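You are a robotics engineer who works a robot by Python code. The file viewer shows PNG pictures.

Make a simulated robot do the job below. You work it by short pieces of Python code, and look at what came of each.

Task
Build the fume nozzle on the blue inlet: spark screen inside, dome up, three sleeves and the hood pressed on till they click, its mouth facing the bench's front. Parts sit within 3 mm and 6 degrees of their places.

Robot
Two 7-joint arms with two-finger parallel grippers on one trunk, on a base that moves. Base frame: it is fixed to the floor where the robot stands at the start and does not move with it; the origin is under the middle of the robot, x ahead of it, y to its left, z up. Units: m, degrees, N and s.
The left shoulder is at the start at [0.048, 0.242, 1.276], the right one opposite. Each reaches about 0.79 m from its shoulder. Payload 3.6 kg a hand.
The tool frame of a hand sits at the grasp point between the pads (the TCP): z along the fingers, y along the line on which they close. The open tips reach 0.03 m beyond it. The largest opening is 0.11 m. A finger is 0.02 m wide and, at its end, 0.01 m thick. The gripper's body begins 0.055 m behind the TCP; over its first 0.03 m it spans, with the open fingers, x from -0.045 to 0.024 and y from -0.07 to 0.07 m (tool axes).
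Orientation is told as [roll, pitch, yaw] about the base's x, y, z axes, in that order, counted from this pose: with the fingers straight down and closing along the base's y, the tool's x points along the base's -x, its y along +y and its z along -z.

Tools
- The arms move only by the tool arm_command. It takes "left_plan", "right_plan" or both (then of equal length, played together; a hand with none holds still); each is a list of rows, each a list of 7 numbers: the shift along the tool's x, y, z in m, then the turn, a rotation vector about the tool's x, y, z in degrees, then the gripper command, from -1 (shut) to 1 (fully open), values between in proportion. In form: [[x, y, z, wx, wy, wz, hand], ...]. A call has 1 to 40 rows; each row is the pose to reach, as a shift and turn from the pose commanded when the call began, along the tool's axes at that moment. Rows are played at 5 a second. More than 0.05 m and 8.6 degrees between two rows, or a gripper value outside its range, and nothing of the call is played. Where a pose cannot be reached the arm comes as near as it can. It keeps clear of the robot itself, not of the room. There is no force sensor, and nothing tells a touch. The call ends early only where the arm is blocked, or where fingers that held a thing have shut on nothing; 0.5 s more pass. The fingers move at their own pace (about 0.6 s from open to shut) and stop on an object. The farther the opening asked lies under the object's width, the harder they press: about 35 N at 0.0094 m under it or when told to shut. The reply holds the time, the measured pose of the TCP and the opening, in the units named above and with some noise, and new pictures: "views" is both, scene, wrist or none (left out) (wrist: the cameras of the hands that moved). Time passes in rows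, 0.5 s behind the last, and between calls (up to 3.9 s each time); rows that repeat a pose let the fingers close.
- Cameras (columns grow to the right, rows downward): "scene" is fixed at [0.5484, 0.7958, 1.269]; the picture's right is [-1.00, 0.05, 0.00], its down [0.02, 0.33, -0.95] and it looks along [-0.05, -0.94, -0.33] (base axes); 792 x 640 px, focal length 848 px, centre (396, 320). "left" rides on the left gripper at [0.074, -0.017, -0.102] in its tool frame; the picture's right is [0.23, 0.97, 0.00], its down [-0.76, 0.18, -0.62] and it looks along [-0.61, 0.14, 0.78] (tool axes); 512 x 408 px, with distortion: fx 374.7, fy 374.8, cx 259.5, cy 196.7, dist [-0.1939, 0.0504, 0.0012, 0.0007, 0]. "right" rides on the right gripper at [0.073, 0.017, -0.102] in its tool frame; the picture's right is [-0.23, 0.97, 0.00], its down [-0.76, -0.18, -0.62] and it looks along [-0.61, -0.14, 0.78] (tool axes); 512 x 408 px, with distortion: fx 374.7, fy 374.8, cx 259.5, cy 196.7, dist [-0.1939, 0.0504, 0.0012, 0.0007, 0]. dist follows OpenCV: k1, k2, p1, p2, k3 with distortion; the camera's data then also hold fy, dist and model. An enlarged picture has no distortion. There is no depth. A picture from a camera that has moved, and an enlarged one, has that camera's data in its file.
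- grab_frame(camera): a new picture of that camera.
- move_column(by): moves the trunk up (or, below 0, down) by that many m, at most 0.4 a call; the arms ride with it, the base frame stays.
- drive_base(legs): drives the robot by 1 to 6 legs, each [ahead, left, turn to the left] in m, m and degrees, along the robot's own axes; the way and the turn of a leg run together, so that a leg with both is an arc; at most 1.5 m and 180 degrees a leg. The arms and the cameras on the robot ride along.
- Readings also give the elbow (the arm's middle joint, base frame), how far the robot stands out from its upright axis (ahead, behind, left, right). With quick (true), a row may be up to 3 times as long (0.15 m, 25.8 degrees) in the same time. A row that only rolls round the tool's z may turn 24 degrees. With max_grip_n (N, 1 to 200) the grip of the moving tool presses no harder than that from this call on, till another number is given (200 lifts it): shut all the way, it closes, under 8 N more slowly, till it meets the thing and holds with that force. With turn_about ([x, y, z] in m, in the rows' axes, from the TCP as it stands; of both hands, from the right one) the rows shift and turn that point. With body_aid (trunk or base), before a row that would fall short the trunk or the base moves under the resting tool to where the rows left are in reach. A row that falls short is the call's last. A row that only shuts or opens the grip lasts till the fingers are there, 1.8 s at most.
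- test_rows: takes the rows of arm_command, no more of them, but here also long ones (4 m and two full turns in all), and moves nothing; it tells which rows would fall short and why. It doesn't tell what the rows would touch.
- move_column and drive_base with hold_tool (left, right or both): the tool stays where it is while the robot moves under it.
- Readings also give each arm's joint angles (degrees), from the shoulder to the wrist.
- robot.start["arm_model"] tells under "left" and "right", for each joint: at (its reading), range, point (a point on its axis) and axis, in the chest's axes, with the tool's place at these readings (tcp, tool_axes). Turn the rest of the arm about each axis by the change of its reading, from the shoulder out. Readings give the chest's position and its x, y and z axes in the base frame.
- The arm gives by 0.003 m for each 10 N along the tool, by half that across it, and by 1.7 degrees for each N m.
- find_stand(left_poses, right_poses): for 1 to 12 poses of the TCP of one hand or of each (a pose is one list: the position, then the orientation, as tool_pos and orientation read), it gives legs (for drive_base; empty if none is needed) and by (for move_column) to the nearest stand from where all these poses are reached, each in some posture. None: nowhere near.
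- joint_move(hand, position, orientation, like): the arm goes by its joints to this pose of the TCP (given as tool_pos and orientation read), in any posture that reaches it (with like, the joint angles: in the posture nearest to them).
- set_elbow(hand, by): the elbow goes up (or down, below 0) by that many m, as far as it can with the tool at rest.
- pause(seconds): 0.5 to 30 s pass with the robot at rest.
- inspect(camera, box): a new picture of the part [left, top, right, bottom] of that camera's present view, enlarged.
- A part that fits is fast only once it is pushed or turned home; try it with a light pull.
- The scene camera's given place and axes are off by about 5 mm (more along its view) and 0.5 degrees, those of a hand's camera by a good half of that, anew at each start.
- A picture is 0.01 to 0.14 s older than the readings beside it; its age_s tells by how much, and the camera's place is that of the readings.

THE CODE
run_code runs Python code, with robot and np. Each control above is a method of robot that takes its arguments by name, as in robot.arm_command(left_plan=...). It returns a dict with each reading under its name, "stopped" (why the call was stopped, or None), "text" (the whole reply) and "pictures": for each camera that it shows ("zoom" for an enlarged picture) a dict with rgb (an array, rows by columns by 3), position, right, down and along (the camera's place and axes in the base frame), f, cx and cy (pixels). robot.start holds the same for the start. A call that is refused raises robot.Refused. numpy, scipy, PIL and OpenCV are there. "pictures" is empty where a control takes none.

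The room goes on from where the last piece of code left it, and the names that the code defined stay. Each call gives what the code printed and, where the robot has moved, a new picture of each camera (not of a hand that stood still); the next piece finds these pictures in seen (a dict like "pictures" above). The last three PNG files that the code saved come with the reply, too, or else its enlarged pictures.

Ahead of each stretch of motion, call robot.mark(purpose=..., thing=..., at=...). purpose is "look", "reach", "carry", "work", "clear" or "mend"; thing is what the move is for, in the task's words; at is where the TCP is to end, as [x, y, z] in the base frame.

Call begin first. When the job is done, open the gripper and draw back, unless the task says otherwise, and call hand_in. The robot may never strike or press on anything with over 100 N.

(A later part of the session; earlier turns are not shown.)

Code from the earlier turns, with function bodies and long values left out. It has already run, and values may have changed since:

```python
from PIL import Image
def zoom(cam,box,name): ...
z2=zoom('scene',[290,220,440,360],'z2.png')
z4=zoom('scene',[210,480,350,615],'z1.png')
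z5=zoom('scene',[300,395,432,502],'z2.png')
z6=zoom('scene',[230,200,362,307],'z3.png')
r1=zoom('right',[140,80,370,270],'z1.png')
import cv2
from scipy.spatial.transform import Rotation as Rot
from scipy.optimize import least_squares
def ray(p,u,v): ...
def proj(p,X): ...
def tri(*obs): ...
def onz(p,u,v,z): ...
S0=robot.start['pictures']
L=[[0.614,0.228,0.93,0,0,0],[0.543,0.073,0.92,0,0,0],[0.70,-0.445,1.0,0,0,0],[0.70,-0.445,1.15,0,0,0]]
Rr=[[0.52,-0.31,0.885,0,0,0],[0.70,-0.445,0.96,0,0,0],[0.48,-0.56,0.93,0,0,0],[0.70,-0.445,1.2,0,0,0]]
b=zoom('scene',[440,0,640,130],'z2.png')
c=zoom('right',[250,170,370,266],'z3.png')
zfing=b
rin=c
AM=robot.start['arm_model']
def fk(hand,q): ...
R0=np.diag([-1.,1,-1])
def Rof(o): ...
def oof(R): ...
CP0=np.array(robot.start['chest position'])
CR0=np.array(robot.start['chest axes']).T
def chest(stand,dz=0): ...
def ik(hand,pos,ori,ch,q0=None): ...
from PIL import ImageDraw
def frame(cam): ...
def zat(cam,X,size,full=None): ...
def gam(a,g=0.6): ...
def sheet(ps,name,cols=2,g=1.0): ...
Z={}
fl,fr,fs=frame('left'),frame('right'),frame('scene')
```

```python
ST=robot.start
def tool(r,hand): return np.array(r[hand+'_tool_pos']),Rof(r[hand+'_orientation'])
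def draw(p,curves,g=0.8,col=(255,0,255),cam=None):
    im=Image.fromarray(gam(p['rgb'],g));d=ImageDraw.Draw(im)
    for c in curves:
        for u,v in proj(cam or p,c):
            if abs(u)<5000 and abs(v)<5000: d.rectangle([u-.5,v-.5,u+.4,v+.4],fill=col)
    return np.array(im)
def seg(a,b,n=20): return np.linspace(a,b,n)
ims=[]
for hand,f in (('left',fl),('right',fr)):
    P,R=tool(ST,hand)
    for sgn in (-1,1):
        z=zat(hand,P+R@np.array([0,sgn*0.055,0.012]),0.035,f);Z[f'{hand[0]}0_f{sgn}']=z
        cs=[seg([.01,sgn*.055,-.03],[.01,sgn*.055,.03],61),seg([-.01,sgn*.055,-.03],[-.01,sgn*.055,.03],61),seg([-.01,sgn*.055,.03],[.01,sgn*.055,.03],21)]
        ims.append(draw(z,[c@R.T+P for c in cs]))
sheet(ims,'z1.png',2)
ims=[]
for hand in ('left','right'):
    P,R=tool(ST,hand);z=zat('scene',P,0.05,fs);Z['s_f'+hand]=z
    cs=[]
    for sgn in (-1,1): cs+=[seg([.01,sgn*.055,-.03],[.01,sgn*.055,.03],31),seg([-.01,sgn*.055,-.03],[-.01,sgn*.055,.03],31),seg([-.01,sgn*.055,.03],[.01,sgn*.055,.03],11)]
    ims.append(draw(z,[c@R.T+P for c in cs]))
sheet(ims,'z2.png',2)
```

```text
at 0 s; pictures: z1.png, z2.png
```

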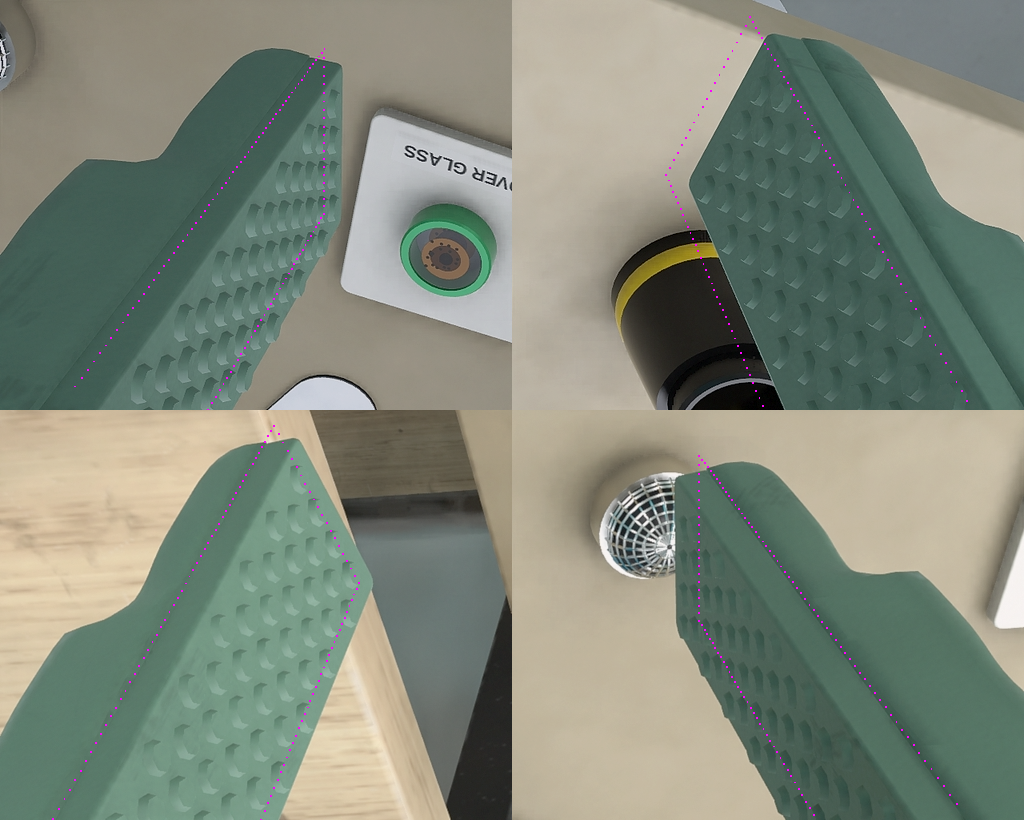

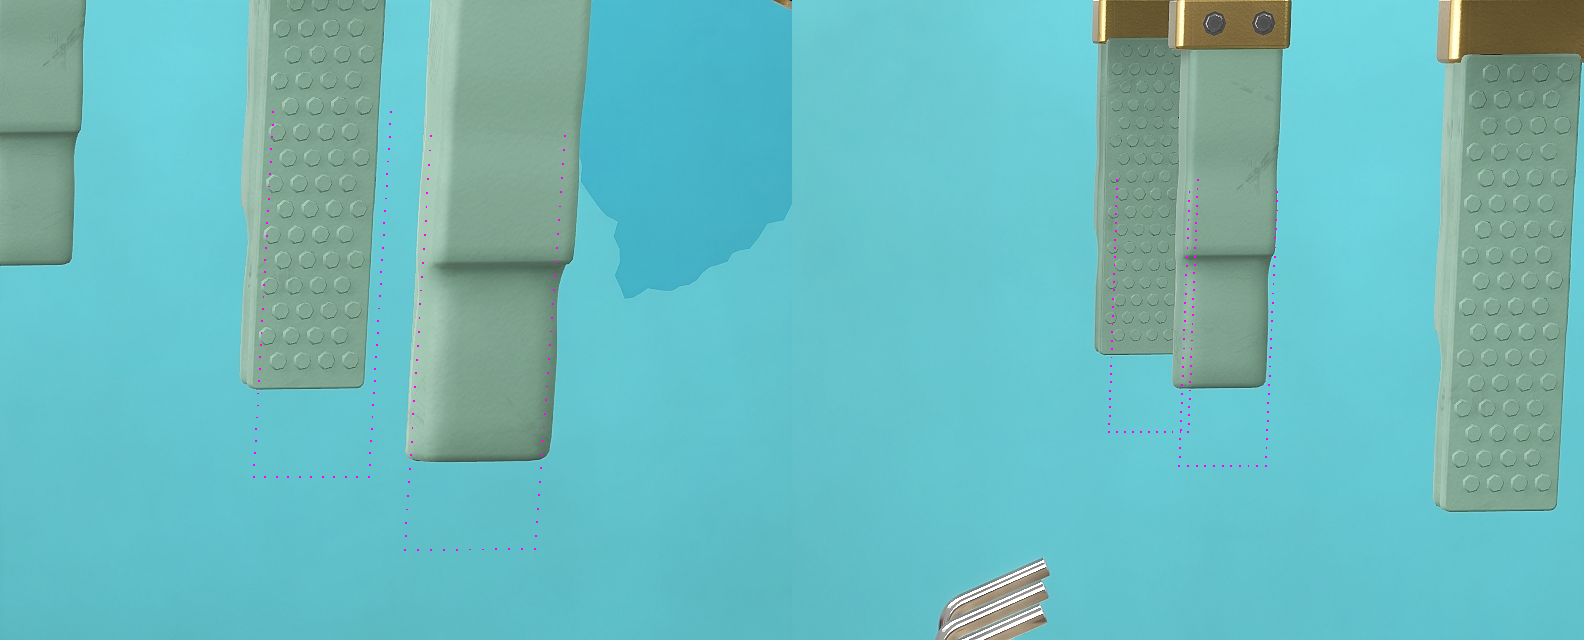

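```python
def rd(r):
    for k in ('stopped','t','left_tool_pos','left_orientation','left_finger_gap','left_joint angles','right_tool_pos','right_orientation','right_finger_gap','right_joint angles','robot x, y, heading','chest position','stands out'):
        if k in r: print(k,r[k])
robot.mark(purpose='reach',thing='spark screen and sleeves, from a stand at the blue inlet',at=[0.446,-0.839,1.211])
r=robot.drive_base(legs=[[0.192,-0.327,-8.3]])
print(r['text'])
R1=r
```

```text
t: 2.8
left_tool_pos: [0.5021, -0.4282, 1.2111]
left_orientation: [0.0, -0.1, -8.3]
left_finger_gap: 0.1102
left_joint angles: [122.0, 7.0, -94.8, 101.0, -94.6, 101.2, -119.9]
left_elbow: [0.5291, -0.1379, 1.4195]
right_tool_pos: [0.4396, -0.8379, 1.2123]
right_orientation: [-0.2, 0.0, -8.3]
right_finger_gap: 0.1099
right_joint angles: [69.0, 84.2, -38.3, 111.8, 163.4, -154.4, 93.7]
right_elbow: [0.1902, -0.8986, 1.2758]
trunk travel left (down, up): [-0.391, 0.373]
robot x, y, heading: [0.1676, -0.3401, -8.5]
stands out: [0.411, 0.327, 0.311, 0.615]
chest position: [0.194, -0.3435, 1.2775]
chest axes: [[0.9862, -0.1456, -0.0784], [0.146, 0.9893, -0.0006], [0.0776, -0.0109, 0.9969]]
at 3 s; pictures: scene, right, left
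```

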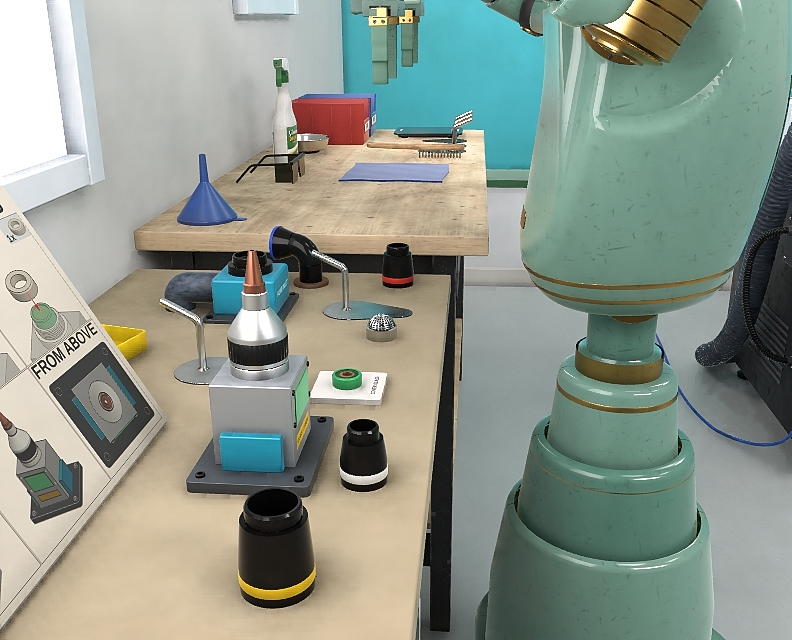

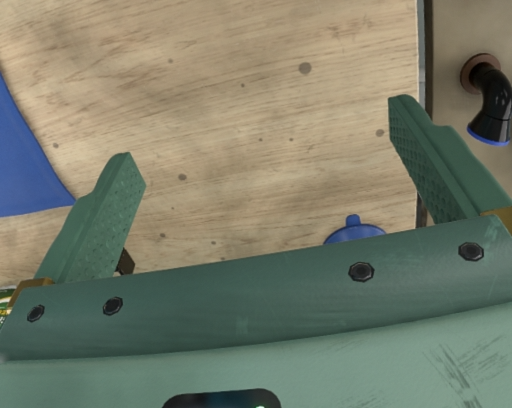

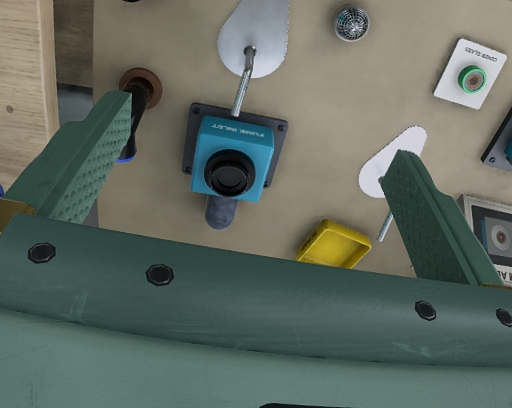

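```python
fl,fr,fs=frame('left'),frame('right'),frame('scene')
Z['l1_inlet']=zat('left',onz(fl,229,174,0.93),0.07,fl)
Z['l1_plate']=zat('left',onz(fl,236,150,0.87),0.16,fl)
Z['l1_screen']=zat('left',onz(fl,352,30,0.875),0.07,fl)
Z['l1_glass']=zat('left',onz(fl,468,78,0.87),0.09,fl)
Z['l1_laser']=zat('left',onz(fl,470,158,0.87),0.09,fl)
Z['l1_hood']=zat('left',onz(fl,135,115,0.9),0.12,fl)
Z['r1_hood']=zat('right',onz(fr,470,100,0.9),0.11,fr)
Z['s1_fing']=zat('scene',(0.49,-0.43,1.22),0.05,fs)
sheet([Z[k] for k in Z if k[:2]=='l1'],'z1.png',3,0.7)
sheet([cv2.resize(Z['l1_inlet']['rgb'],None,fx=2,fy=2,interpolation=cv2.INTER_CUBIC)],'z2.png',1,0.45)
sheet([Z['r1_hood'],Z['s1_fing']],'z3.png',2,0.7)
for k in Z: 
    if k[1]=='1': print(k,Z[k]['position'],Z[k]['along'],Z[k]['f'])
```

```text
l1_inlet [ 0.4267 -0.433   1.3147] [ 0.6205  0.0515 -0.7825] 2204.8
l1_plate [ 0.4267 -0.433   1.3147] [ 0.6205  0.0515 -0.7825] 1279.2
l1_screen [ 0.4267 -0.433   1.3147] [ 0.6205  0.0515 -0.7825] 1967.2
l1_glass [ 0.4267 -0.433   1.3147] [ 0.6205  0.0515 -0.7825] 1594.0
l1_laser [ 0.4267 -0.433   1.3147] [ 0.6205  0.0515 -0.7825] 1815.2
l1_hood [ 0.4267 -0.433   1.3147] [ 0.6205  0.0515 -0.7825] 1357.0
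r1_hood [ 0.3697 -0.8098  1.313 ] [ 0.5805 -0.2296 -0.7812] 1341.7
s1_fing [0.5484 0.7958 1.269 ] [-0.0459 -0.9441 -0.3264] 5073.1
at 3 s; pictures: z1.png, z2.png, z3.png
```

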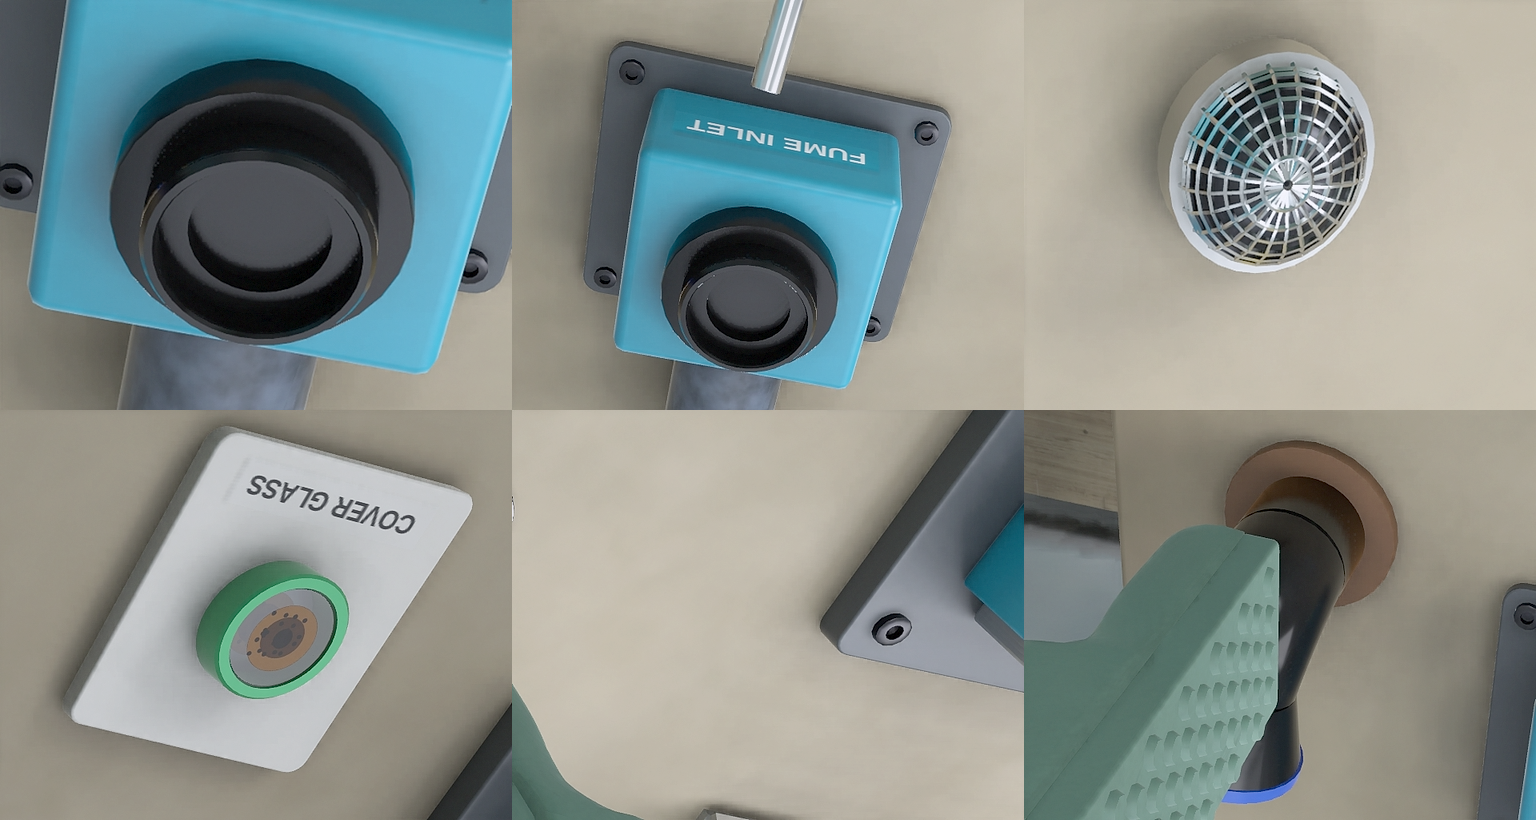

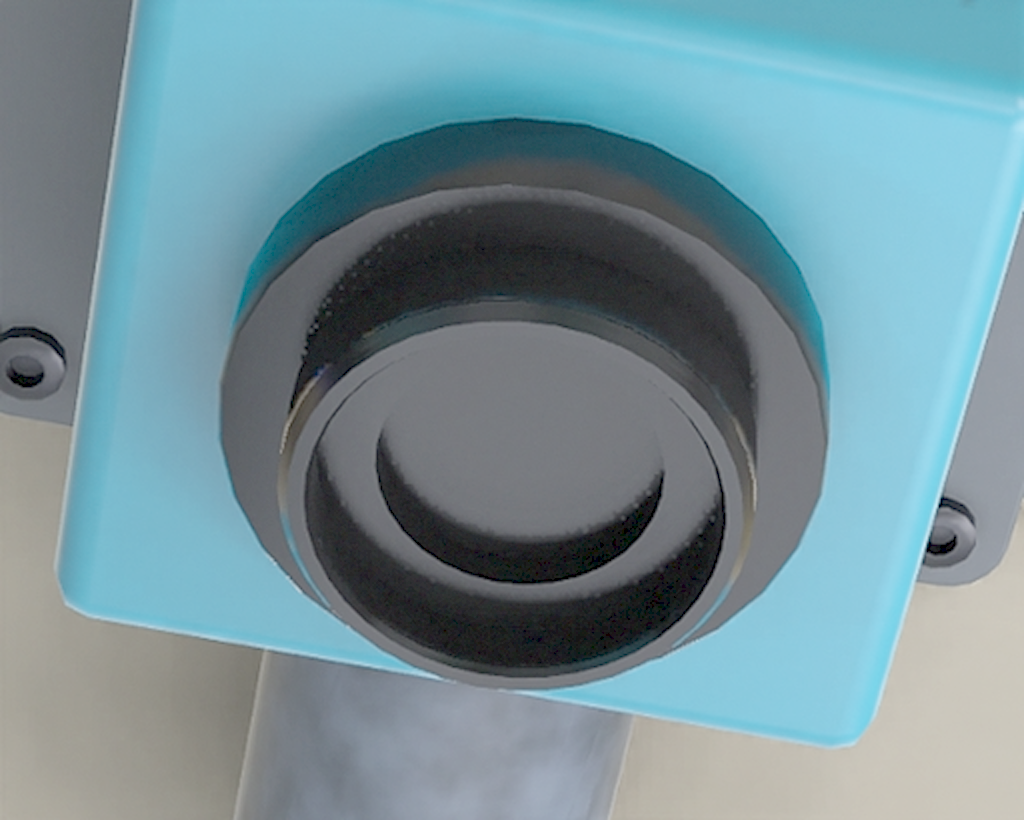

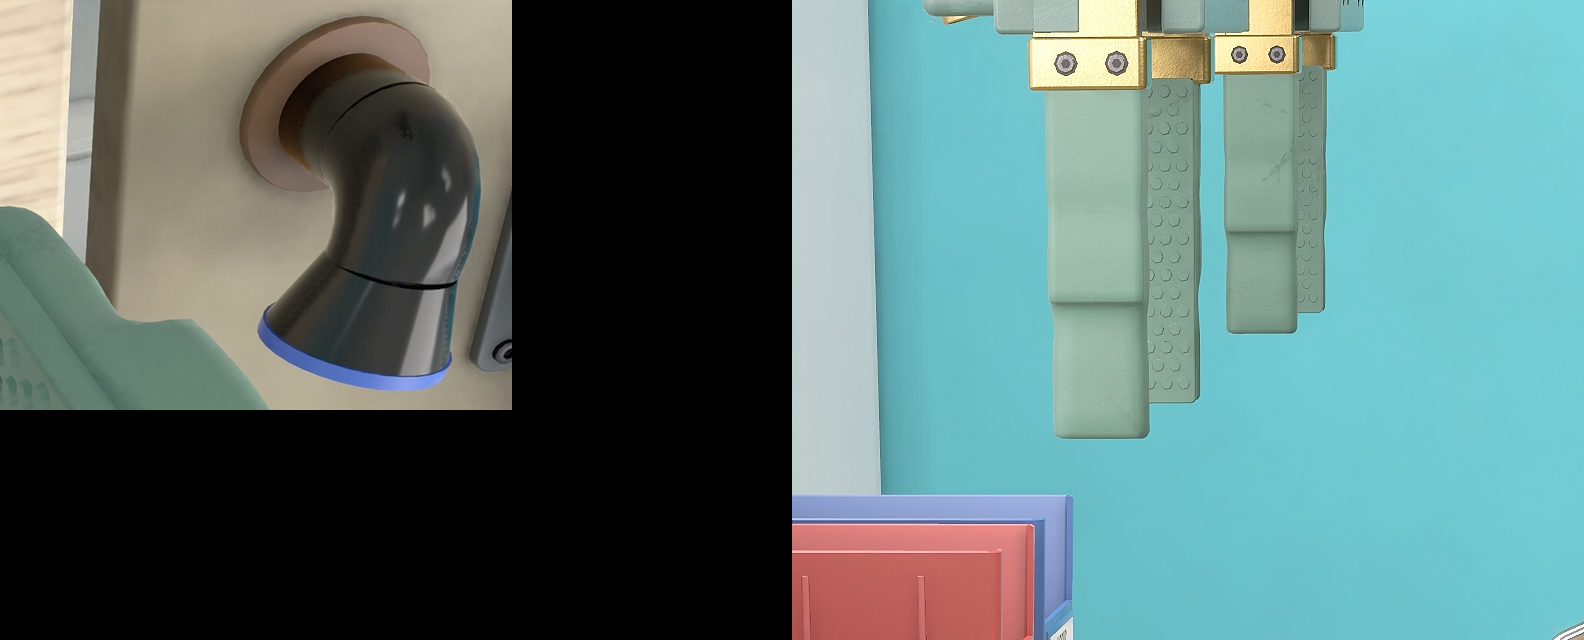

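```python
print(R1['pictures']['left']['position'],R1['pictures']['right']['position'])
rr=robot.grab_frame(camera='left');print({k:v for k,v in rr.items() if k!='pictures'})
PO=[] # (landmark, key, u, v)
def add(k,ox,oy,**d):
    for n,(u,v) in d.items(): PO.append((n,k,u-ox,v-oy))
add('l0_white',0,0,LA=(243,346),wtop=(267.5,252.5))
add('l0_yellow',512,0,ytop=(797,271))
add('l0_screen',1024,0,stop=(1242,220))
add('l0_glass',0,410,gl=(252,647))
add('l0_screw',512,410,IB=(696,644))
add('l0_laser',1024,410,LB=(1321,514),LC=(1220,762))
add('r0_red',0,0,rtop=(228,257.5))
add('r0_screen',512,0,stop=(702,229))
add('r0_glass',1024,0,gl=(1404,214.5))
add('r0_inlet',512,410,IA=(601,561),IB=(911,540.5),IC=(615.5,738.5))
add('s_red',0,0,rtop=(383,182))
add('s_screen',792,0,stop=(1258,278))
add('s_glass',0,640,gl=(408,832.5),LB=(257.5,1099),wtop=(504.5,1143))
add('s_inlet',792,640,IA=(1365,1016),ID=(869,1155))
add('s_yellow',0,0,ytop=(361,107))
add('l1_plate',512,0,IA=(631.5,73),IB=(927,134),IC=(604.5,279),ID=(870.5,328))
add('l1_screen',1024,0,stop=(1287,185.5))
add('l1_glass',0,410,gl=(284,637))
add('l1_laser',512,410,LC=(895,630))
# finger pad corners: (key, hand station, sx, sy, u, v)
FO=[('l0_f-1','l0',1,-1,342,62),('l0_f-1','l0',-1,-1,342,222),('l0_f1','l0',1,1,255,31),('l0_f1','l0',-1,1,176,185),
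('r0_f-1','r0',1,-1,297,25),('r0_f-1','r0',-1,-1,374,174),('r0_f1','r0',1,1,163,65),('r0_f1','r0',-1,1,165,224),
('s_fleft','l0',-1,-1,251,388),('s_fleft','l0',1,-1,364,388),('s_fright','r0',-1,-1,309,354),
('s1_fing','l1',1,-1,1195-792,403),('s1_fing','r1',1,-1,1322-792,313)]
TP={'l0':tool(ST,'left'),'r0':tool(ST,'right'),'l1':tool(R1,'left'),'r1':tool(R1,'right')}
def stn(k):
    s=k.split('_')[0]; return 's' if s[0]=='s' else s
def corr(p,c,n=None):
    R=np.array([p['right'],p['down'],p['along']]).T;U,_,Vt=np.linalg.svd(R);R=U@Vt
    pos=np.array(p['position'])+R@c[:3];R=R@Rot.from_rotvec(c[3:]).as_matrix()
    if n is not None: pos=pos+n[:3];R=Rot.from_rotvec(n[3:]).as_matrix()@R
    q=dict(p);q['position']=pos;q['right'],q['down'],q['along']=R.T;return q
def BA(verbose=True):
    global CAL,NZ,LM,TN
    names=sorted({o[0] for o in PO});sts=sorted({stn(o[1]) for o in PO}|{stn(o[0]) for o in FO});sts.remove('s');ts=sorted({o[1] for o in FO})
    X0=[tri(*[(Z[k],u,v) for n,k,u,v in PO if n==nm])[0] for nm in names]
    sg=np.r_[[.005,.005,.008],[.009]*3,[.002]*3,[.005]*3,[.002]*3,[.005]*3,np.tile([.0005]*3+[.0012]*3,len(sts)+len(ts)),.0005,.0005,.0003]
    def un(x):
        y=x[:len(sg)]*sg
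        cal={'s':y[:6],'l':y[6:12],'r':y[12:18]};nz={s:y[18+6*i:24+6*i] for i,s in enumerate(sts)};o=18+6*len(sts)
        tn={s:y[o+6*i:o+6+6*i] for i,s in enumerate(ts)}
        return cal,nz,tn,y[-3:],dict(zip(names,x[len(sg):].reshape(-1,3)/1000))
    def f(x):
        cal,nz,tn,fg,lm=un(x);C={}
        def cam(k):
            if k not in C: C[k]=corr(Z[k],cal[k[0]],nz.get(stn(k)))
            return C[k]
        res=[(proj(cam(k),lm[n])[0]-(u,v))/1.0 for n,k,u,v in PO]
        for k,s,sx,sy,u,v in FO:
            P,R=TP[s];X=P+tn[s][:3]+Rot.from_rotvec(tn[s][3:]).as_matrix()@R@np.array([sx*(.0097+fg[0]),sy*(.055+fg[1]),.03+fg[2]])
            res.append((proj(cam(k),X)[0]-(u,v))/2)
        return np.r_[np.ravel(res),x[:len(sg)]]
    s=least_squares(f,np.r_[np.zeros(len(sg)),np.ravel(X0)*1000])
    CAL,NZ,TN,fg,LM=un(s.x);sd=np.sqrt(np.diag(np.linalg.inv(s.jac.T@s.jac)))
    if verbose:
        for k in CAL: print(k,(CAL[k][:3]*1000).round(1),np.degrees(CAL[k][3:]).round(2))
        for k in NZ: print('nz',k,(NZ[k][:3]*1000).round(1),np.degrees(NZ[k][3:]).round(2))
        for k in TN: print('tn',k,(TN[k][:3]*1000).round(1),np.degrees(TN[k][3:]).round(2))
        print('fg',fg,'cost',2*s.cost,'dof',len(s.fun)-len(s.x))
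        for i,n in enumerate(names): print(n,LM[n],sd[len(sg)+3*i:len(sg)+3*i+3].round(1))
        for o,e in zip(PO+FO,s.fun[:2*len(PO+FO)].reshape(-1,2)):
            if np.abs(e).max()>1.5: print('res',o,e)
def C(k): return corr(Z[k],CAL[k[0]],NZ.get(stn(k)))
BA()
```

```text
Traceback (most recent call last):
  File "code11", line 2, in <module>
    print(R1['pictures']['left']['position'],R1['pictures']['right']['position'])
          ~~~~~~~~~~~~~~^^^^^^^^
KeyError: 'left'
at 3 s; pictures: none, as the robot has not moved
```

```python
print(seen['left']['position'],seen['right']['position'])
rr=robot.grab_frame(camera='left');print({k:v for k,v in rr.items() if k!='pictures'})
PO=[] # (landmark, key, u, v)
def add(k,ox,oy,**d):
    for n,(u,v) in d.items(): PO.append((n,k,u-ox,v-oy))
add('l0_white',0,0,LA=(243,346),wtop=(267.5,252.5))
add('l0_yellow',512,0,ytop=(797,271))
add('l0_screen',1024,0,stop=(1242,220))
add('l0_glass',0,410,gl=(252,647))
add('l0_screw',512,410,IB=(696,644))
add('l0_laser',1024,410,LB=(1321,514),LC=(1220,762))
add('r0_red',0,0,rtop=(228,257.5))
add('r0_screen',512,0,stop=(702,229))
add('r0_glass',1024,0,gl=(1404,214.5))
add('r0_inlet',512,410,IA=(601,561),IB=(911,540.5),IC=(615.5,738.5))
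add('s_red',0,0,rtop=(383,182))
add('s_screen',792,0,stop=(1258,278))
add('s_glass',0,640,gl=(408,832.5),LB=(257.5,1099),wtop=(504.5,1143))
add('s_inlet',792,640,IA=(1365,1016),ID=(869,1155))
add('s_yellow',0,0,ytop=(361,107))
add('l1_plate',512,0,IA=(631.5,73),IB=(927,134),IC=(604.5,279),ID=(870.5,328))
add('l1_screen',1024,0,stop=(1287,185.5))
add('l1_glass',0,410,gl=(284,637))
add('l1_laser',512,410,LC=(895,630))
PO=[o for o in PO if o[0]!='LA']
FO=[('l0_f-1','l0',1,-1,342,62),('l0_f-1','l0',-1,-1,342,222),('l0_f1','l0',1,1,255,31),('l0_f1','l0',-1,1,176,185),
('r0_f-1','r0',1,-1,297,25),('r0_f-1','r0',-1,-1,374,174),('r0_f1','r0',1,1,163,65),('r0_f1','r0',-1,1,165,224),
('s_fleft','l0',-1,-1,251,388),('s_fleft','l0',1,-1,364,388),('s_fright','r0',-1,-1,309,354),
('s1_fing','l1',1,-1,1195-792,403),('s1_fing','r1',1,-1,1322-792,313)]
TP={'l0':tool(ST,'left'),'r0':tool(ST,'right'),'l1':tool(R1,'left'),'r1':tool(R1,'right')}
def stn(k):
    s=k.split('_')[0]; return 's' if s[0]=='s' else s
def corr(p,c,n=None):
    R=np.array([p['right'],p['down'],p['along']]).T;U,_,Vt=np.linalg.svd(R);R=U@Vt
    pos=np.array(p['position'])+R@c[:3];R=R@Rot.from_rotvec(c[3:]).as_matrix()
    if n is not None: pos=pos+n[:3];R=Rot.from_rotvec(n[3:]).as_matrix()@R
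    q=dict(p);q['position']=pos;q['right'],q['down'],q['along']=R.T;return q
def BA(verbose=True):
    global CAL,NZ,LM,TN
    names=sorted({o[0] for o in PO});sts=sorted({stn(o[1]) for o in PO}|{stn(o[0]) for o in FO});sts.remove('s');ts=sorted({o[1] for o in FO})
    X0=[tri(*[(Z[k],u,v) for n,k,u,v in PO if n==nm])[0] for nm in names]
    sg=np.r_[[.005,.005,.008],[.009]*3,[.002]*3,[.005]*3,[.002]*3,[.005]*3,np.tile([.0005]*3+[.0012]*3,len(sts)+len(ts)),.0005,.0005,.0003]
    def un(x):
        y=x[:len(sg)]*sg
        cal={'s':y[:6],'l':y[6:12],'r':y[12:18]};nz={s:y[18+6*i:24+6*i] for i,s in enumerate(sts)};o=18+6*len(sts)
        tn={s:y[o+6*i:o+6+6*i] for i,s in enumerate(ts)}
        return cal,nz,tn,y[-3:],dict(zip(names,x[len(sg):].reshape(-1,3)/1000))
    def f(x):
        cal,nz,tn,fg,lm=un(x);C={}
        def cam(k):
            if k not in C: C[k]=corr(Z[k],cal[k[0]],nz.get(stn(k)))
            return C[k]
        res=[(proj(cam(k),lm[n])[0]-(u,v))/1.0 for n,k,u,v in PO]
        for k,s,sx,sy,u,v in FO:
            P,R=TP[s];X=P+tn[s][:3]+Rot.from_rotvec(tn[s][3:]).as_matrix()@R@np.array([sx*(.0097+fg[0]),sy*(.055+fg[1]),.03+fg[2]])
            res.append((proj(cam(k),X)[0]-(u,v))/2)
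        return np.r_[np.ravel(res),x[:len(sg)]]
    s=least_squares(f,np.r_[np.zeros(len(sg)),np.ravel(X0)*1000])
    CAL,NZ,TN,fg,LM=un(s.x);sd=np.sqrt(np.diag(np.linalg.inv(s.jac.T@s.jac)))
    if verbose:
        for k in CAL: print(k,(CAL[k][:3]*1000).round(1),np.degrees(CAL[k][3:]).round(2))
        for k in NZ: print('nz',k,(NZ[k][:3]*1000).round(1),np.degrees(NZ[k][3:]).round(2))
        for k in TN: print('tn',k,(TN[k][:3]*1000).round(1),np.degrees(TN[k][3:]).round(2))
        print('fg',fg,'cost',2*s.cost,'dof',len(s.fun)-len(s.x))
        for i,n in enumerate(names): print(n,LM[n],sd[len(sg)+3*i:len(sg)+3*i+3].round(1))
        for o,e in zip(PO+FO,s.fun[:2*len(PO+FO)].reshape(-1,2)):
            if np.abs(e).max()>1.5: print('res',o,e)
def C(k): return corr(Z[k],CAL[k[0]],NZ.get(stn(k)))
BA()
```

```text
[ 0.4267 -0.433   1.3147] [ 0.3697 -0.8098  1.313 ]
{'stopped': None, 'text': 'taken', 'taken': ''}
s [-1.7  6.3 -2.7] [-0.55  0.05  0.4 ]
l [-0.7 -0.2 -1.1] [ 0.35 -0.33 -0.  ]
r [ 0.1  0.4 -6.8] [0.11 0.11 0.01]
nz l0 [ 0.1 -0.2 -0.1] [-0.06  0.04 -0.03]
nz l1 [-0.1  0.1  0.2] [ 0.04 -0.03  0.01]
nz r0 [-0.2  0.1  0.3] [0.01 0.   0.  ]
tn l0 [-0.2 -0.1 -0.2] [ 0.01  0.   -0.  ]
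tn l1 [-0.  0. -0.] [ 0.  0. -0.]
tn r0 [0.3 0.1 0. ] [ 0.02 -0.01 -0.04]
tn r1 [ 0.2 -0.  -0.2] [ 0. -0.  0.]
fg [0.0002 0.0004 0.0001] cost 51.70059828517634 dof 49
IA [ 0.6516 -0.5041  0.8492] [1.2 1.  1.2]
IB [ 0.6676 -0.3855  0.8504] [1.3 0.9 1.5]
IC [ 0.75   -0.5184  0.8496] [2.9 1.2 3.3]
ID [ 0.7676 -0.3996  0.8491] [1.5 1.1 1.4]
LB [ 0.5902 -0.0349  0.855 ] [1.3 0.9 1.3]
LC [ 0.6846 -0.0489  0.8549] [1.4 0.9 1.5]
gl [ 0.563  -0.1386  0.8622] [1.1 0.8 1.2]
rtop [ 0.4786 -0.567   0.9078] [0.9 0.9 0.9]
stop [ 0.5155 -0.3184  0.8739] [1.  0.7 1. ]
wtop [0.5464 0.0726 0.8987] [1.1 0.9 1.3]
ytop [0.6178 0.2296 0.9139] [1.4 1.4 1.4]
res ('stop', 's_screen', 466, 278) [-2.4037 -0.3801]
res ('r0_f1', 'r0', -1, 1, 165, 224) [-0.009  -1.8807]
at 3 s; pictures: none, as the robot has not moved
```

```python
def circ(x,y,z,r,n=90,ax=None):
    t=np.linspace(0,2*np.pi,n,endpoint=False);c=np.c_[r*np.cos(t),r*np.sin(t),0*t]
    if ax is not None:
        ax=np.array(ax)/np.linalg.norm(ax);c=Rot.align_vectors([ax],[[0,0,1]])[0].apply(c)
    return c+[x,y,z]
def cdist(cam,c3,pts):
    c=proj(cam,c3);pts=np.array(pts,float);out=[];m=c.mean(0)
    for p in pts:
        i=np.argmin(((c-p)**2).sum(1));t=c[(i+1)%len(c)]-c[i-1];n=np.array([t[1],-t[0]])/np.linalg.norm(t)
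        if n@(c[i]-m)<0:n=-n
        out.append(n@(p-c[i]))
    return np.array(out)
def fitrev(xy,cs,zfix=None,xyfix=False):
    # cs: name -> (z0,r0,[(cam,pts),...]); common vertical axis
    nm=list(cs)
    def f(x):
        x=x/1000;res=[]
        for i,n in enumerate(nm):
            for cam,pts in cs[n][2]: res+=list(cdist(cam,circ(x[0],x[1],x[2+2*i],x[3+2*i],720),pts))
            res+=[(x[2+2*i]-cs[n][0])/(1e-5 if zfix and n in zfix else .05),(x[3+2*i]-cs[n][1])/.02]
        res+=list((x[:2]-xy)/(1e-5 if xyfix else .05))
        return res
    s=least_squares(f,np.r_[xy,np.ravel([cs[n][:2] for n in nm])]*1000,diff_step=1e-5)
    x=s.x/1000;print('axis',x[:2],'rms',np.sqrt(np.mean(s.fun**2)).round(2))
    o={n:x[2+2*i:4+2*i] for i,n in enumerate(nm)}
    for n in nm: print('   ',n,'z %.4f d %.4f'%(o[n][0],2*o[n][1]))
    return x[:2],o
A=lambda pts,ox=0,oy=0,k=1:(np.array(pts,float)-[ox,oy])/k
ci,cs_=C('l1_inlet'),C('s_inlet')
inxy,INL=fitrev((0.7096,-0.452),{
 'bore':(.92,.023,[(ci,A([(306,490),(725,510),(515,678),(510,321),(350,397),(690,411),(370,628),(660,630)],k=2)),(cs_,A([(1015,790),(1200,788),(1060,768),(1160,768),(1060,807),(1170,805)],792,640))]),
 'collar':(.91,.034,[(ci,A([(220,420),(829,420),(510,184),(310,247),(740,267),(265,550),(775,575)],k=2)),(cs_,A([(975,842),(1247,840),(1040,868),(1190,866)],792,640))]),
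 'spig':(.92,.026,[(ci,A([(278,480),(757,490),(510,297)],k=2)),(cs_,A([(1002,797),(1214,797),(1070,822)],792,640))]),
 'ledge':(.91,.016,[(ci,A([(376,460),(664,470),(520,584),(420,548),(620,551),(386,415)],k=2))])})
sxy,SCR=fitrev(LM['stop'][:2],{
 'ring':(.856,.021,[(C('l1_screen'),A([(1170,180),(1375,145),(1290,52),(1255,273),(1200,100),(1345,225)],1024)),(C('s_screen'),A([(1163,349),(1350,350),(1257,381),(1200,373),(1315,374)],792)),(C('r0_screen'),A([(595,212),(665,277),(700,114)],512))]),
 'bot':(.84,.021,[(C('s_screen'),A([(1164,410),(1349,412),(1257,445)],792)),(C('r0_screen'),A([(581,185),(685,88),(615,115)],512))])})
yxy,YEL=fitrev(LM['ytop'][:2],{
 'bore':(.914,.02,[(C('s_yellow'),A([(239,112),(482,103),(365,42),(355,173)])),(C('l0_yellow'),A([(727,282),(785,319),(810,224),(850,291)],512))]),
 'spig':(.912,.023,[(C('s_yellow'),A([(222,128),(502,115),(350,194)]))]),
 'sh':(.90,.027,[(C('s_yellow'),A([(201,187),(529,165),(355,267)]))]),
 'bandtop':(.855,.032,[(C('s_yellow'),A([(197,425),(564,400),(360,521)]))]),
 'bandbot':(.848,.032,[(C('s_yellow'),A([(201,470),(565,440),(362,569)]))]),
 'bot':(.84,.031,[(C('s_yellow'),A([(209,530),(562,505),(365,610),(260,585),(500,570)])),(C('l0_yellow'),A([(633,112),(745,29),(670,53)],512))])})
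rxy,RED=fitrev(LM['rtop'][:2],{
 'bore':(.908,.016,[(C('s_red'),A([(325,182),(441,182),(383,168),(383,196)])),(C('r0_red'),A([(164,255),(289,260),(226,203),(232,314)]))]),
 'spig':(.906,.019,[(C('s_red'),A([(314,190),(451,190),(383,206)]))]),
 'sh':(.895,.023,[(C('s_red'),A([(300,229),(466,229),(383,249)])),(C('r0_red'),A([(143,225),(321,240),(230,155)]))]),
 'bot':(.84,.026,[(C('s_red'),A([(291,411),(476,412),(383,440)])),(C('r0_red'),A([(250,52),(352,135),(320,78),(190,71)]))])})
wxy,WHI=fitrev(LM['wtop'][:2],{
 'bore':(.899,.012,[(C('s_white'),A([(299,183),(455,182),(377,147),(377,218)])),(C('l0_white'),A([(216,251),(319,254),(267,212),(268,294)]))]),
 'spig':(.897,.015,[(C('s_white'),A([(280,195),(476,195),(378,238)]))]),
 'sh':(.885,.02,[(C('s_white'),A([(257,258),(501,256),(379,314)]))]),
 'bot':(.84,.023,[(C('s_white'),A([(244,512),(525,510),(384,581),(290,562),(480,560)])),(C('l0_white'),A([(252,53),(164,122),(320,80),(190,74)]))])})
ims=[]
for ks,xy,o in [(('l1_inlet','s_inlet'),inxy,INL),(('l1_screen','s_screen'),sxy,SCR)]:
    for k in ks: ims.append(draw(C(k),[circ(*xy,*v,60) for v in o.values()],0.6))
sheet(ims,'z1.png',2)
```

```text
axis [ 0.7094 -0.4518] rms 1.84
    bore z 0.9279 d 0.0462
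    collar z 0.9150 d 0.0673
    spig z 0.9260 d 0.0526
    ledge z 0.9204 d 0.0317
axis [ 0.5157 -0.318 ] rms 0.89
    ring z 0.8565 d 0.0434
    bot z 0.8407 d 0.0435
axis [0.6177 0.2293] rms 0.75
    bore z 0.9141 d 0.0390
    spig z 0.9120 d 0.0451
    sh z 0.9013 d 0.0530
    bandtop z 0.8565 d 0.0607
    bandbot z 0.8472 d 0.0605
    bot z 0.8394 d 0.0598
axis [ 0.4789 -0.5677] rms 0.58
    bore z 0.9077 d 0.0319
    spig z 0.9059 d 0.0382
    sh z 0.8948 d 0.0459
    bot z 0.8409 d 0.0526
axis [0.5465 0.0727] rms 0.76
    bore z 0.8989 d 0.0251
    spig z 0.8969 d 0.0312
    sh z 0.8857 d 0.0390
    bot z 0.8401 d 0.0459
at 3 s; pictures: z1.png
```

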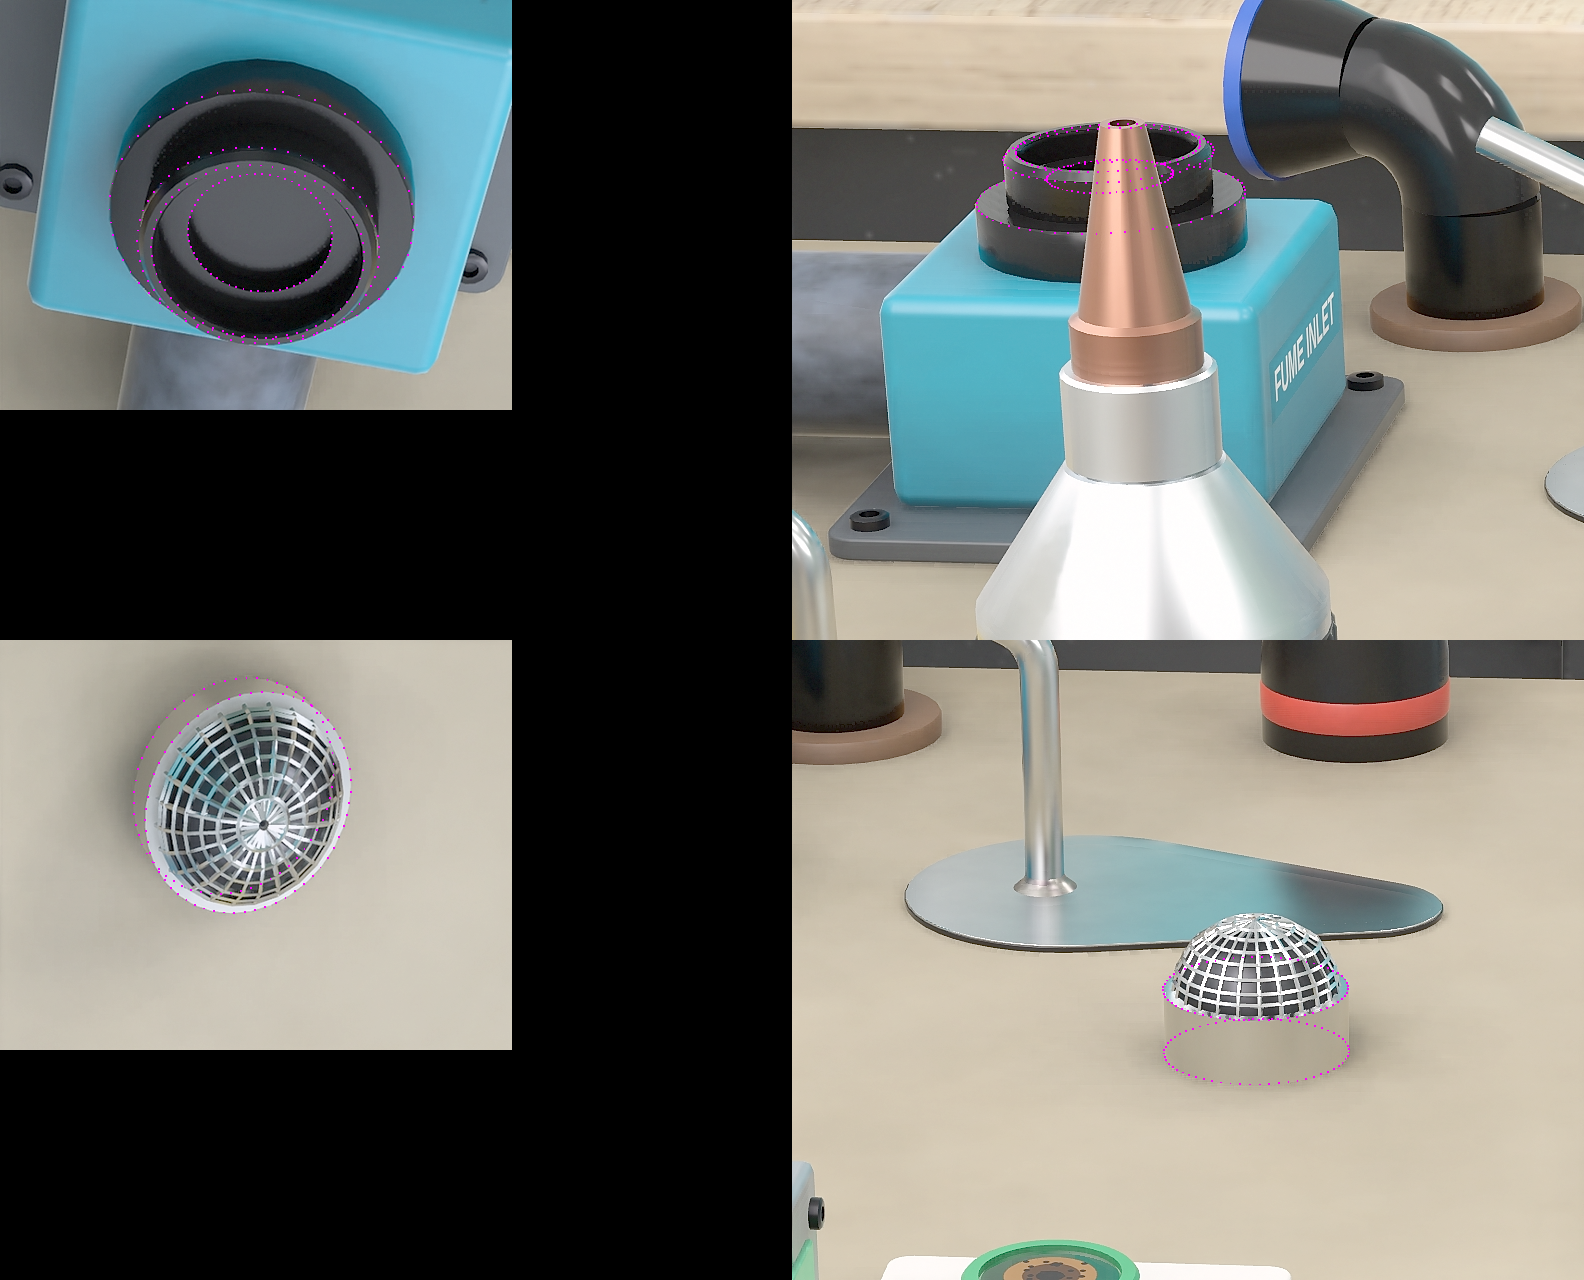

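```python
from scipy.interpolate import BSpline
CMD={'left':np.array([0.5021,-0.4272,1.2115,0,0,-8.4]),'right':np.array([0.4396,-0.8379,1.2118,-0.1,0,-8.3])}
GR={'left':1.0,'right':1.0}
g_=lambda w:w/0.11*2-1
def dense(hand,wps):
    # control points [x,y,z,roll,pitch,yaw,grip]; corners are rounded (quadratic B-spline)
    W=np.vstack([np.r_[CMD[hand],GR[hand]]]+[np.array(w,float) for w in wps]);n=len(W);k=min(2,n-1)
    t=np.r_[np.zeros(k),np.linspace(0,1,n-k+1),np.ones(k)]
    return BSpline(t,W,k)(np.linspace(0,1,800))
def cost(D,step,astep):
    d=np.diff(D,axis=0)
    return np.r_[0,np.cumsum(np.maximum.reduce([np.linalg.norm(d[:,:3],axis=1)/step,np.linalg.norm(d[:,3:6],axis=1)/astep,np.abs(d[:,6])/0.6])+1e-9)]
def ease(n):
    v=np.minimum(1,np.minimum((np.arange(n)+1)/2.5,(n-np.arange(n))/3.5));return np.cumsum(v)/v.sum(),v.sum()
def plan(step=0.045,astep=8,**wp):
    Ds={h:dense(h,w) for h,w in wp.items()};cs={h:cost(D,step,astep) for h,D in Ds.items()}
    need=max(c[-1] for c in cs.values());n=1
    while ease(n)[1]<need:n+=1
    s=ease(n)[0]
    return {h:np.c_[[np.interp(s*cs[h][-1],cs[h],Ds[h][:,j]) for j in range(7)]].T for h in Ds}
def rows(h,T):
    P,R=CMD[h][:3],Rof(CMD[h][3:])
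    return [[*map(float,R.T@(w[:3]-P)),*map(float,Rot.from_matrix(R.T@Rof(w[3:6])).as_rotvec(degrees=True)),float(np.clip(w[6],-1,1))] for w in np.array(T,float)]
def test(pl): print(robot.test_rows(**{h+'_plan':rows(h,T) for h,T in pl.items()})['text'])
LOG=[]
def go(pl,**kw):
    r=robot.arm_command(**{h+'_plan':rows(h,T) for h,T in pl.items()},**kw)
    for h,T in pl.items(): CMD[h]=np.array(T[-1][:6],float);GR[h]=float(T[-1][6])
    LOG.append((r,{h:CMD[h].copy() for h in CMD}))
    print('t',r['t'],'stopped',r['stopped'],'chest',r['chest position'])
    if r['stopped']: print(r['text'])
    for h in pl: print(' ',h,r[h+'_tool_pos'],r[h+'_orientation'],'err mm',((np.array(r[h+'_tool_pos'])-CMD[h][:3])*1000).round(1),'gap',r[h+'_finger_gap'],r[h+'_joint angles'],r[h+'_elbow'])
    return r
csn=corr(fs,CAL['s'])
lxy=(LM['LB'][:2]+LM['LC'][:2])/2+0.0625*np.array([np.sin(np.radians(8.3)),np.cos(np.radians(8.3))])
o,d=ray(csn,252,251);print('laser',lxy,o+d*(lxy[1]-o[1])/d[1])
print('board foot',onz(csn,166,428,0.84),onz(csn,10,635,0.84))
CH=(np.array(R1['chest position']),np.array(R1['chest axes']).T)
for yaw in (40,55,70,85): print(yaw,*ik('left',(*yxy,0.933),(0,0,yaw),CH),*ik('left',(*wxy,0.917),(0,0,yaw),CH))
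for yaw in (0,20,40): print(yaw,*ik('left',(*inxy,1.0),(0,0,yaw),CH),*ik('left',(*inxy,1.15),(0,0,yaw),CH))
pl=plan(left=[[0.52,-0.05,1.21,0,0,35,0.6],[*yxy,1.19,0,0,70,g_(.07)],[*yxy,0.975,0,0,70,g_(.07)]],
        right=[[0.48,-0.55,1.15,0,0,-8,0.6],[*sxy,1.05,0,0,-8,g_(.068)],[*sxy,0.925,0,0,-8,g_(.068)]])
print(len(pl['left']));test(pl)
```

```text
laser [0.6464 0.02  ] [0.647 0.02  1.058]
board foot [ 0.7626 -0.0521  0.84  ] [0.809  0.2785 0.84  ]
40 [  93.1706   80.7777 -119.854    71.0997  -98.9209   71.295  -163.7928] 0.00012421376838202765 [  94.3091   87.2453 -123.0715  111.4027 -122.7067   69.7262 -122.9279] 0.00014085687193802481
55 [  92.9567   80.7946 -119.585    71.097   -98.9972   71.346  -148.8012] 9.932318989790774e-05 [  94.0061   87.2522 -122.7553  111.4006 -122.7215   69.7481 -107.9401] 0.00015516076377532846
70 [  92.7403   80.8112 -119.3134   71.0932  -99.0735   71.3974 -133.8107] 8.311078269794448e-05 [  93.7066   87.2591 -122.4426  111.3979 -122.7357   69.7697  -92.953 ] 0.00017442885647096074
85 [  92.5219   80.8277 -119.0395   71.0887  -99.1497   71.4492 -118.8211] 8.088711300385868e-05 [  93.4105   87.2662 -122.1336  111.3949 -122.7495   69.7908  -77.9664] 0.00019719421953010775
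0 [  92.5202   -9.5993 -110.4045   41.3496 -102.4834   89.9096 -148.6527] 0.0003529946609590535 [ 108.9013   -8.575  -108.2163   43.3688  -98.7078  105.2893 -155.8644] 0.00036914903959909856
20 [  92.2897   -9.523  -109.7775   41.3369 -103.2868   90.2371 -128.7265] 0.0002959514110345032 [ 108.7286   -8.5262 -107.7747   43.3567  -99.2899  105.5339 -135.9071] 0.00031167963133051557
40 [  92.0281   -9.4385 -109.0673   41.3237 -104.1965   90.609  -108.815 ] 0.00024205115669142426 [ 108.5313   -8.4708 -107.2709   43.3443  -99.9546  105.8141 -115.9587] 0.00025611720988055737
21
every row is in reach
at 3 s; pictures: scene
```

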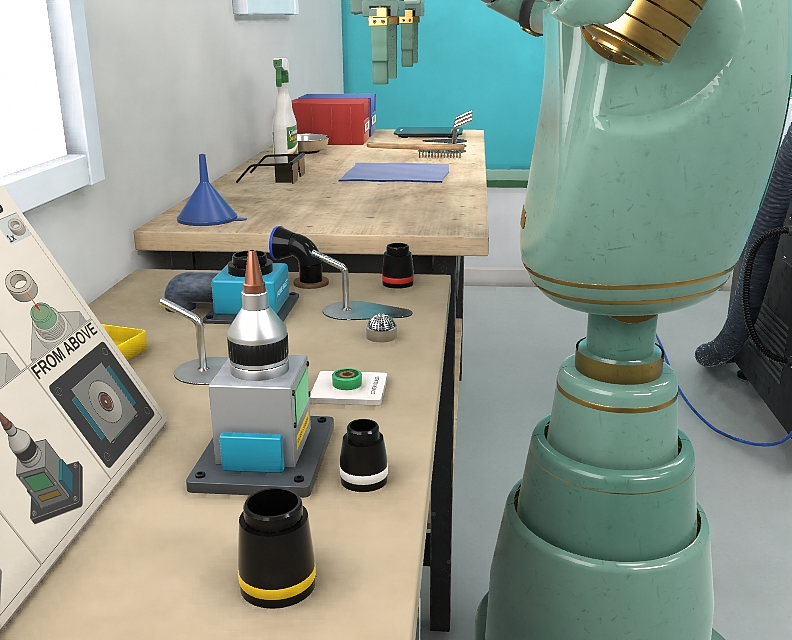

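```python
pl=plan(left=[[0.52,-0.05,1.21,0,0,30,0.6],[*yxy,1.17,0,0,62,g_(.07)],[*yxy,0.965,0,0,62,g_(.07)]],
        right=[[0.48,-0.55,1.15,0,0,-8,0.6],[*sxy,1.05,0,0,-8,g_(.068)],[*sxy,0.915,0,0,-8,g_(.068)]])
robot.mark(purpose='reach',thing='spark screen (right hand) and the yellow sleeve (left hand)',at=[*map(float,sxy),0.8795])
R2=go(pl)
fl,fr,fs=frame('left'),frame('right'),frame('scene')
Z['l2_yellow']=zat('left',(*yxy,0.90),0.075,fl)
Z['r2_screen']=zat('right',(*sxy,0.86),0.06,fr)
Z['r2_full']=fr;Z['l2_full']=fl
Z['s2_r']=zat('scene',(*sxy,0.90),0.05,fs)
Z['s2_l']=zat('scene',(*yxy,0.95),0.11,fs)
def fing(P,R,gap):
    cs=[]
    for s in (-1,1):
        y=s*gap/2;cs+=[seg([.01,y,-.03],[.01,y,.03],21),seg([-.01,y,-.03],[-.01,y,.03],21),seg([-.01,y,.03],[.01,y,.03],11)]
    return [c@R.T+P for c in cs]
rev=lambda xy,o,dz=0,n=60:[circ(*xy,v[0]+dz,v[1],n) for v in o.values()]
sheet([draw(C('l2_yellow'),rev(yxy,YEL),0.6),draw(C('r2_screen'),rev(sxy,SCR)+[LM['stop']],0.8)],'z1.png')
sheet([draw(C('s2_l'),fing(*tool(R2,'left'),R2['left_finger_gap'])),draw(C('s2_r'),fing(*tool(R2,'right'),R2['right_finger_gap']))],'z2.png')
```

```text
t 8.2 stopped None chest [0.1945, -0.3435, 1.2778]
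  left [0.6198, 0.2299, 0.9629] [0.2, -0.1, 61.8] err mm [ 2.1  0.6 -2.1] gap 0.0722 [101.2, 83.1, -122.2, 73.9, -103.8, 77.8, -142.9] [0.3543, 0.188, 1.268]
  right [0.5168, -0.3183, 0.916] [-0.2, -0.1, -8.0] err mm [ 1.1 -0.3  1. ] gap 0.068 [58.0, 0.2, -82.8, 90.6, 93.3, -118.4, 125.7] [0.4328, -0.5949, 1.0949]
at 8 s; pictures: scene, right, left, z1.png, z2.png
```

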